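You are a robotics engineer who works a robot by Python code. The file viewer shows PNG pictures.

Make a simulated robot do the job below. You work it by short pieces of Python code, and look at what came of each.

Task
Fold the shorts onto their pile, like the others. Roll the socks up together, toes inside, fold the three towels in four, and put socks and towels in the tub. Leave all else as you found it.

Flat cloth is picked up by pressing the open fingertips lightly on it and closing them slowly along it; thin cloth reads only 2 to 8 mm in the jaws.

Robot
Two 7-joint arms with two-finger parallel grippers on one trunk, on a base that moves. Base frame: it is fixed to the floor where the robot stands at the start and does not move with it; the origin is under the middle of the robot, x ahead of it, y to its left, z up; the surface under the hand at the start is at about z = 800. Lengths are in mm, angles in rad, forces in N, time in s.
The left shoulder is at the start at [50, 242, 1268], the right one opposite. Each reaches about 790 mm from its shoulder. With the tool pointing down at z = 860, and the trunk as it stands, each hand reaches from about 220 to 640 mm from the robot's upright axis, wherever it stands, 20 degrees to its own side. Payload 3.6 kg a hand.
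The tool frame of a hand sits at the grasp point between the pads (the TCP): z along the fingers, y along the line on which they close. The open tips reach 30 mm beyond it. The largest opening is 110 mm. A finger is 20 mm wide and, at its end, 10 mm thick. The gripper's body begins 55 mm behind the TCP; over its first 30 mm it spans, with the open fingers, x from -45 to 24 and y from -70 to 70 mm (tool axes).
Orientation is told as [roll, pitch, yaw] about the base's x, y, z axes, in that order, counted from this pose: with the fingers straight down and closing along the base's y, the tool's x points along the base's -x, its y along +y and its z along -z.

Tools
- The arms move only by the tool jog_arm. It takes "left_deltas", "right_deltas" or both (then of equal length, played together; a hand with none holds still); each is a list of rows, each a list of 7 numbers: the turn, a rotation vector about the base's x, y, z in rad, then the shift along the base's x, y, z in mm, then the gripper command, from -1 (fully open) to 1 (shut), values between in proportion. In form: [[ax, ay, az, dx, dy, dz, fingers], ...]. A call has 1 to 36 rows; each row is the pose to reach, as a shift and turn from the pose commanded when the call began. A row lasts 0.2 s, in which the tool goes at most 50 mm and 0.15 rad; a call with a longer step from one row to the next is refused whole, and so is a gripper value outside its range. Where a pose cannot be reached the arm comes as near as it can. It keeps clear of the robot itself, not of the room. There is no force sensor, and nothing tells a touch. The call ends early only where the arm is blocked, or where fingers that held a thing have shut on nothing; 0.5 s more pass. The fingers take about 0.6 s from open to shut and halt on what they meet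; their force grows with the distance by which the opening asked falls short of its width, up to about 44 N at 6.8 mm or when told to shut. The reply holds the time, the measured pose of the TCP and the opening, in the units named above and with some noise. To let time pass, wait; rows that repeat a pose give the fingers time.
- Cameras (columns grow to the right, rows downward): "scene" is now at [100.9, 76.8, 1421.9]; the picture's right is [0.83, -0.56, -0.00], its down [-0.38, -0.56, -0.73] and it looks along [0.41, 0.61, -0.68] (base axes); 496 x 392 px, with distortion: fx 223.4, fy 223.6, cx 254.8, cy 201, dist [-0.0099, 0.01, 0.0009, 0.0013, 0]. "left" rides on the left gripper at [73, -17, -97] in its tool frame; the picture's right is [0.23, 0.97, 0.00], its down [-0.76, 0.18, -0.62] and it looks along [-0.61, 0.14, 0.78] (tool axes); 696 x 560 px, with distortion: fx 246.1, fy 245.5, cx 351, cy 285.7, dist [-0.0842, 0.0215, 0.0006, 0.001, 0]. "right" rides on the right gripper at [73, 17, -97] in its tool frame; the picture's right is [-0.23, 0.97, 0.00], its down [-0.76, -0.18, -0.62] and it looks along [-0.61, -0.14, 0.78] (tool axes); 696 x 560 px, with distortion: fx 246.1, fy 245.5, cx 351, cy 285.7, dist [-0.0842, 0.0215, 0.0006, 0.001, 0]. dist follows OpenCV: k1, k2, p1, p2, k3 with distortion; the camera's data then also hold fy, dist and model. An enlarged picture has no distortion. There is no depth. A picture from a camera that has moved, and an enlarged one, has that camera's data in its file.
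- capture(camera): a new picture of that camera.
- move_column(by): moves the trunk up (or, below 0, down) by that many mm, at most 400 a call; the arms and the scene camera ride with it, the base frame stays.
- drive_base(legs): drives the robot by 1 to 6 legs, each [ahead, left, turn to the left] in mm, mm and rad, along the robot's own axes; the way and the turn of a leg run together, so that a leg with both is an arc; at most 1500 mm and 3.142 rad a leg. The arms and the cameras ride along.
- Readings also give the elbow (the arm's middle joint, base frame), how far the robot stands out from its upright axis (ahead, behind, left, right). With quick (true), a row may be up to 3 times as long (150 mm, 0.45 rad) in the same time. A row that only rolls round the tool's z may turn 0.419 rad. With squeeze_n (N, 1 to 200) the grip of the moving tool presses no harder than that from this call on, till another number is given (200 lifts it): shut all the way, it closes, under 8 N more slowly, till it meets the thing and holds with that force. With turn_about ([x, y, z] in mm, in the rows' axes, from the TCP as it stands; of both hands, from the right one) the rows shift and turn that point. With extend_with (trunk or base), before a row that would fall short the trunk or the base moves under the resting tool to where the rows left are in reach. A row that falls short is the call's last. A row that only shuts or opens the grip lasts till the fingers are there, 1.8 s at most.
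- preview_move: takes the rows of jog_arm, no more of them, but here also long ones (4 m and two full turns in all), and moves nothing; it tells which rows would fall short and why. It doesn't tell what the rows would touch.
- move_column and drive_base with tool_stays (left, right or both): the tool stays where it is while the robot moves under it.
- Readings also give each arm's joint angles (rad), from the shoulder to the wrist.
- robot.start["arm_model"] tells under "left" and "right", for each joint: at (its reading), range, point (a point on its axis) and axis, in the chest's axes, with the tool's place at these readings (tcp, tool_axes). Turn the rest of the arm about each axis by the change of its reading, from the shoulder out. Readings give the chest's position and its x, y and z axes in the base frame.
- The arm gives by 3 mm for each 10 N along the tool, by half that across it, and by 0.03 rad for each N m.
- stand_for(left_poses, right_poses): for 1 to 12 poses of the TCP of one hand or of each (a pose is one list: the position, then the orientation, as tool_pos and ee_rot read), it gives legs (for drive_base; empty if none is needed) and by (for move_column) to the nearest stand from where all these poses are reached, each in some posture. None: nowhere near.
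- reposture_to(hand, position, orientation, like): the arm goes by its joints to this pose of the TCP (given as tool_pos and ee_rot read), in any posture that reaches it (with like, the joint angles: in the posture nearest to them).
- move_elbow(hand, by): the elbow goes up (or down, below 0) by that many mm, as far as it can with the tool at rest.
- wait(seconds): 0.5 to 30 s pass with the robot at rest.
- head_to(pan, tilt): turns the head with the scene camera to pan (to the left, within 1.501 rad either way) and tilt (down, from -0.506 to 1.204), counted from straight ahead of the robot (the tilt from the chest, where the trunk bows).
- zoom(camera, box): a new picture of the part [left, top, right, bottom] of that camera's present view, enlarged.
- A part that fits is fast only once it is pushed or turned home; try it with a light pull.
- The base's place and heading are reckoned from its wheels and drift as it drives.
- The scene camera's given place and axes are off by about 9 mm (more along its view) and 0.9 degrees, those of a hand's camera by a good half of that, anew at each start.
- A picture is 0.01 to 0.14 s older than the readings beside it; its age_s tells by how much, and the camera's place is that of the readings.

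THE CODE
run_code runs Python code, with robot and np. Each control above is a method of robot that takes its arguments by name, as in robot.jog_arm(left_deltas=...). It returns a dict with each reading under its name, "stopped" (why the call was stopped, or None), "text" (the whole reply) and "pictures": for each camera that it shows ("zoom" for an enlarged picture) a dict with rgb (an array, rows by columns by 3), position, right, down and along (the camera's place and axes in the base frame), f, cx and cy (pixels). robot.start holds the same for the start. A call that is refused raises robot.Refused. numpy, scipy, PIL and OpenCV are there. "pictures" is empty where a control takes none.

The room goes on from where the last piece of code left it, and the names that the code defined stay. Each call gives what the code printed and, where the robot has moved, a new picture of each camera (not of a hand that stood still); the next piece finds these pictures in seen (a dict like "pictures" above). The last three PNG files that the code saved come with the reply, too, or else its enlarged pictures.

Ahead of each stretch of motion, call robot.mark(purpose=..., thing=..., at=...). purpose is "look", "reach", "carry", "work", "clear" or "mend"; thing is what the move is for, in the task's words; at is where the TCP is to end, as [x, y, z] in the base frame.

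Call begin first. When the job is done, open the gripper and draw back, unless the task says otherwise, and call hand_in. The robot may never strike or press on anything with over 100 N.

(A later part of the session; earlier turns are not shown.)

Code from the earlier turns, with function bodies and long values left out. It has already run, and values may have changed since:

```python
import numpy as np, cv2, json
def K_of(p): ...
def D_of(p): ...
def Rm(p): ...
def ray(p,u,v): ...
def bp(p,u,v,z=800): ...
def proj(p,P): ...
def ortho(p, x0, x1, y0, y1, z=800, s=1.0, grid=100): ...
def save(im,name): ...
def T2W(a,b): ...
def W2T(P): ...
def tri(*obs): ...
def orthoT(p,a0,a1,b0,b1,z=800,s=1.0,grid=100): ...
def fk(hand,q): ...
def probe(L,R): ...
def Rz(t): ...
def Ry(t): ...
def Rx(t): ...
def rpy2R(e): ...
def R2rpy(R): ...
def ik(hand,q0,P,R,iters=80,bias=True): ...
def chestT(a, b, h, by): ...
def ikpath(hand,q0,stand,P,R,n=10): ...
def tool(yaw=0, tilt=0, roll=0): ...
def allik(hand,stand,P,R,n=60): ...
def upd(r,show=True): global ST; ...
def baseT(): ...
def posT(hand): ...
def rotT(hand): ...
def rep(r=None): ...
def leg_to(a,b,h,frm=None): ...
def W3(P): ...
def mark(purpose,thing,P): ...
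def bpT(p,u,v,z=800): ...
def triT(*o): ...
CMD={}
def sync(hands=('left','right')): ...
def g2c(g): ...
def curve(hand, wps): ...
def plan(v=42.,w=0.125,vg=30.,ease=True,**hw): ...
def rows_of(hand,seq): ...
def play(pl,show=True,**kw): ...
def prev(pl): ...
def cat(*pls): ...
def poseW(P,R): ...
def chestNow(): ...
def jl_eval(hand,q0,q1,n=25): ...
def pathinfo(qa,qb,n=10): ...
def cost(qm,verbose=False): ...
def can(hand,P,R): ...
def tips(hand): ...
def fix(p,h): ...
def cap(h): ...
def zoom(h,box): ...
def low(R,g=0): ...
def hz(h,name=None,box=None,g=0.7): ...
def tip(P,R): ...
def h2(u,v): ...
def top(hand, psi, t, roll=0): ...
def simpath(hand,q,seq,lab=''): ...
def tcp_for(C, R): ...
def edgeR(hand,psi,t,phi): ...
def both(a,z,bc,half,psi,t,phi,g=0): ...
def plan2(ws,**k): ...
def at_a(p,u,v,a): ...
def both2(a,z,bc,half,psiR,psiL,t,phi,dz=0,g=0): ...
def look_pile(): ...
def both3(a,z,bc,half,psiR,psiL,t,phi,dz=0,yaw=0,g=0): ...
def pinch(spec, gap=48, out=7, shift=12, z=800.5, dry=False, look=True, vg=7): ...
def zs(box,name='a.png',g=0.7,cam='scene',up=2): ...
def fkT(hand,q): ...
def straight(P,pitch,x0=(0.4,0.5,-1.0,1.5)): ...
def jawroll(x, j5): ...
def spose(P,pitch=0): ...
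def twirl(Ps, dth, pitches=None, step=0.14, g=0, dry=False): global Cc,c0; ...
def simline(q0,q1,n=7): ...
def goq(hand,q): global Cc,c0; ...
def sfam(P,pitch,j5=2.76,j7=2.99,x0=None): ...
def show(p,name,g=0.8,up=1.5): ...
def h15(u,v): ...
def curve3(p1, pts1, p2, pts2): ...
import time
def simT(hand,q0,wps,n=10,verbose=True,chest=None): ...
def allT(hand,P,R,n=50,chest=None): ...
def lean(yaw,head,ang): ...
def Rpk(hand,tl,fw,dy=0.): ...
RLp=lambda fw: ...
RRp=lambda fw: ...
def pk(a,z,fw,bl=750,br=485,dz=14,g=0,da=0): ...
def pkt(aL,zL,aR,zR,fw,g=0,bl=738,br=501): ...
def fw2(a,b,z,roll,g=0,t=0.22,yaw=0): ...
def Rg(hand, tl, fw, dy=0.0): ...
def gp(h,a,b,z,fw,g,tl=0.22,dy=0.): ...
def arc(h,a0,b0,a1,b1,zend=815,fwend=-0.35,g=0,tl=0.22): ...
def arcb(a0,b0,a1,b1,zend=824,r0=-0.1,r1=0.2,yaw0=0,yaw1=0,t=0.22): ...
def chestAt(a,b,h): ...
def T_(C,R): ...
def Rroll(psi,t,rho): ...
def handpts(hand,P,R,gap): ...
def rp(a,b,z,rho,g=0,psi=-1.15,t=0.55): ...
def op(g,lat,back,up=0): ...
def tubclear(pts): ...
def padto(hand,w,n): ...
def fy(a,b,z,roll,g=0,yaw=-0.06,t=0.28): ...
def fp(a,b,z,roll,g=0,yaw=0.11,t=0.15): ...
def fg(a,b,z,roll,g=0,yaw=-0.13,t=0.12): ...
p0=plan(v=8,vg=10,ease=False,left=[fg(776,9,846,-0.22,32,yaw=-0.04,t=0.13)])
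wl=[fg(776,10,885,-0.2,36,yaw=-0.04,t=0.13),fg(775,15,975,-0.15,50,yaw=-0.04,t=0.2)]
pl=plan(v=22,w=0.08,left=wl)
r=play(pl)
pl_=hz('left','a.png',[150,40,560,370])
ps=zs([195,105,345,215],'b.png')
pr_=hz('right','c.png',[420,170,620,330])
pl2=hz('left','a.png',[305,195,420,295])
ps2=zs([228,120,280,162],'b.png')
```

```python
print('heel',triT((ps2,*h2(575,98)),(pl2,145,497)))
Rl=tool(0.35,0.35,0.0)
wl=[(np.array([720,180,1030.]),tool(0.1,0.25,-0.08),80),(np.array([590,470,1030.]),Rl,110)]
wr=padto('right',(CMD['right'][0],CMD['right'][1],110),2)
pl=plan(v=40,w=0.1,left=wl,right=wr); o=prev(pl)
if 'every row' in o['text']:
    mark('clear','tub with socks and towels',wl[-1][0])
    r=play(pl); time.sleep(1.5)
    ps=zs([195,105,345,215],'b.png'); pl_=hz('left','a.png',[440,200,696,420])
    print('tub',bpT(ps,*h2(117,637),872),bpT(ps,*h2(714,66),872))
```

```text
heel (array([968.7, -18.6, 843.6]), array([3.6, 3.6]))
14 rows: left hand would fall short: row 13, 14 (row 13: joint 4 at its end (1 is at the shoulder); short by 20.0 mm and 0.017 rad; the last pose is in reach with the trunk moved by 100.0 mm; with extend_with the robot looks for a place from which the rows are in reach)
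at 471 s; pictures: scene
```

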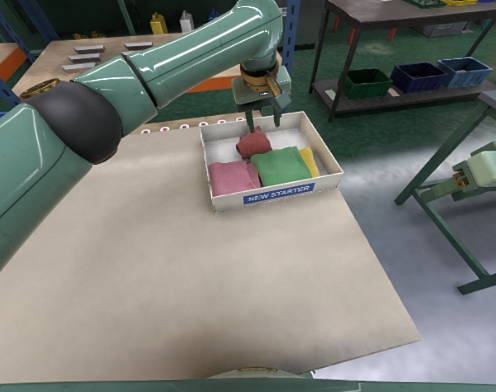

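```python
Rl=tool(0.35,0.3,0.0)
wl=[(np.array([735,180,1025.]),tool(0.1,0.25,-0.08),80),(np.array([660,480,1020.]),Rl,110)]
pl=plan(v=40,w=0.1,left=wl,right=wr); o=prev(pl)
if 'every row' in o['text']:
    mark('clear','tub with socks and towels',wl[-1][0])
    r=play(pl); time.sleep(1.5)
    ps=zs([195,105,345,215],'b.png'); pl_=hz('left','a.png',[440,200,696,420])
    print('tub',bpT(ps,*h2(117,637),872),bpT(ps,*h2(714,66),872))
```

```text
13 rows: every row is in reach
t 473.7 base [180.23 180.21  -0.23] chest z 1175.0
  left [ 660.1  480.9 1020.7] [ 0.   -0.3   0.35] gap 108.2 q [ 1.71  1.5  -1.44  2.27  1.99 -1.95  1.98] elb [ 430.  689. 1175.]
  right [ 499.8 -269.9  990.8] [ 0.11 -0.27 -0.13] gap 108.7 q [ 1.38  1.48 -1.2   2.18  1.96 -1.57  1.04] elb [ 174. -383. 1163.]
  err left [0.1 0.9 0.7] 0.004
  err right [-0.2  0.1  0.8] 0.006
tub [673.9 168.3 872. ] [ 964.1 -174.6  872. ]
at 474 s; pictures: scene, right, left, b.png, a.png
```

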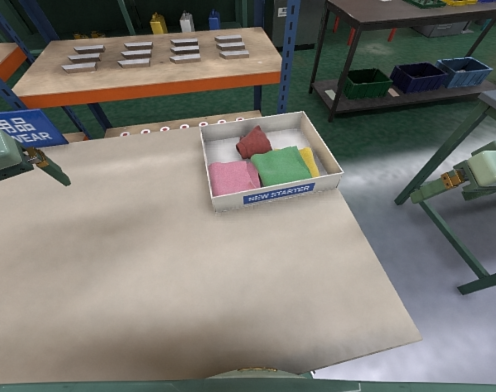

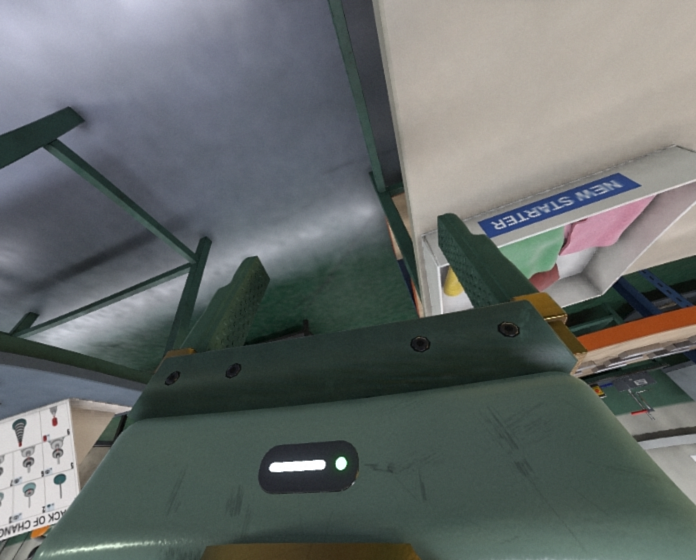

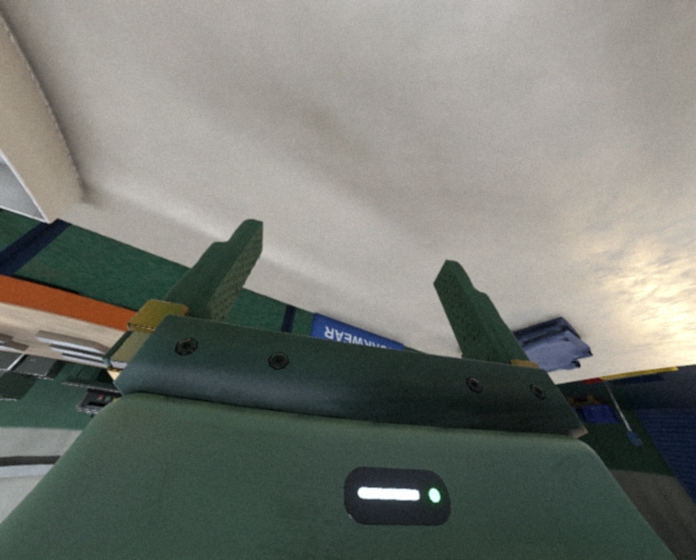

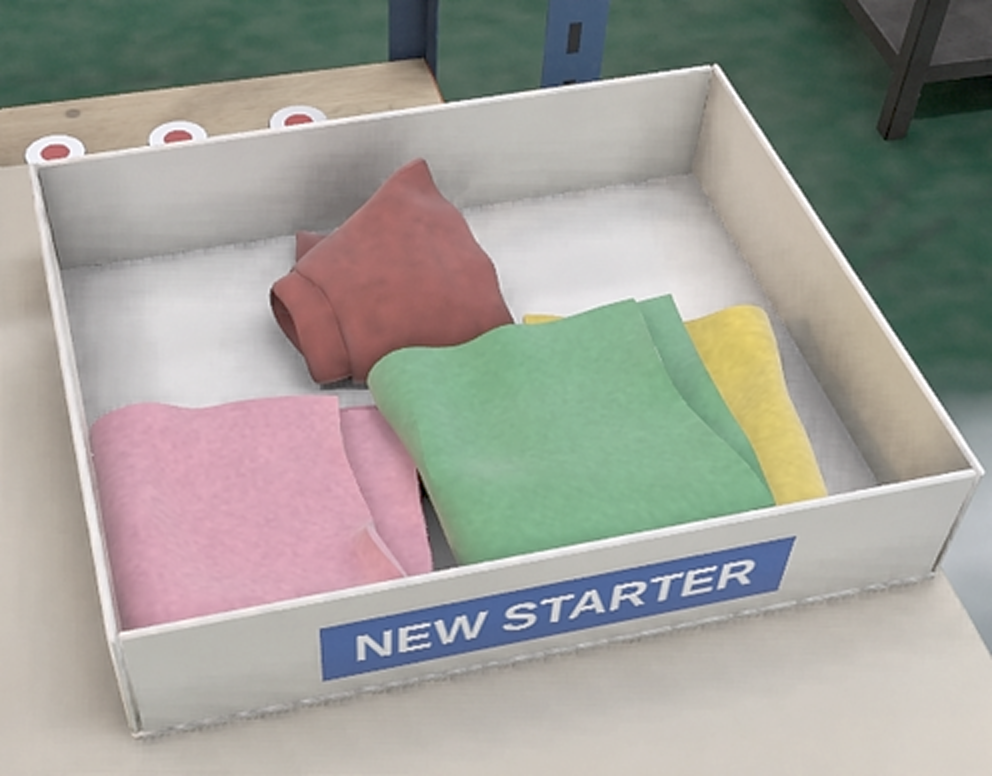

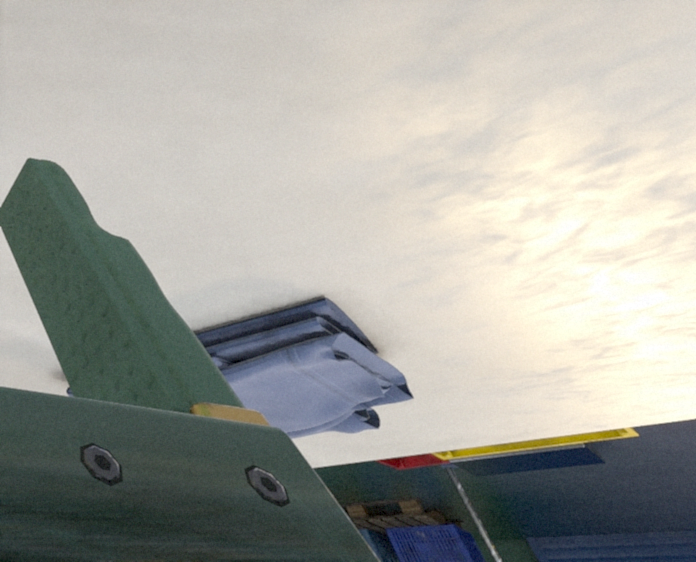

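Request:
hand_in()

```text
Handed in.
```

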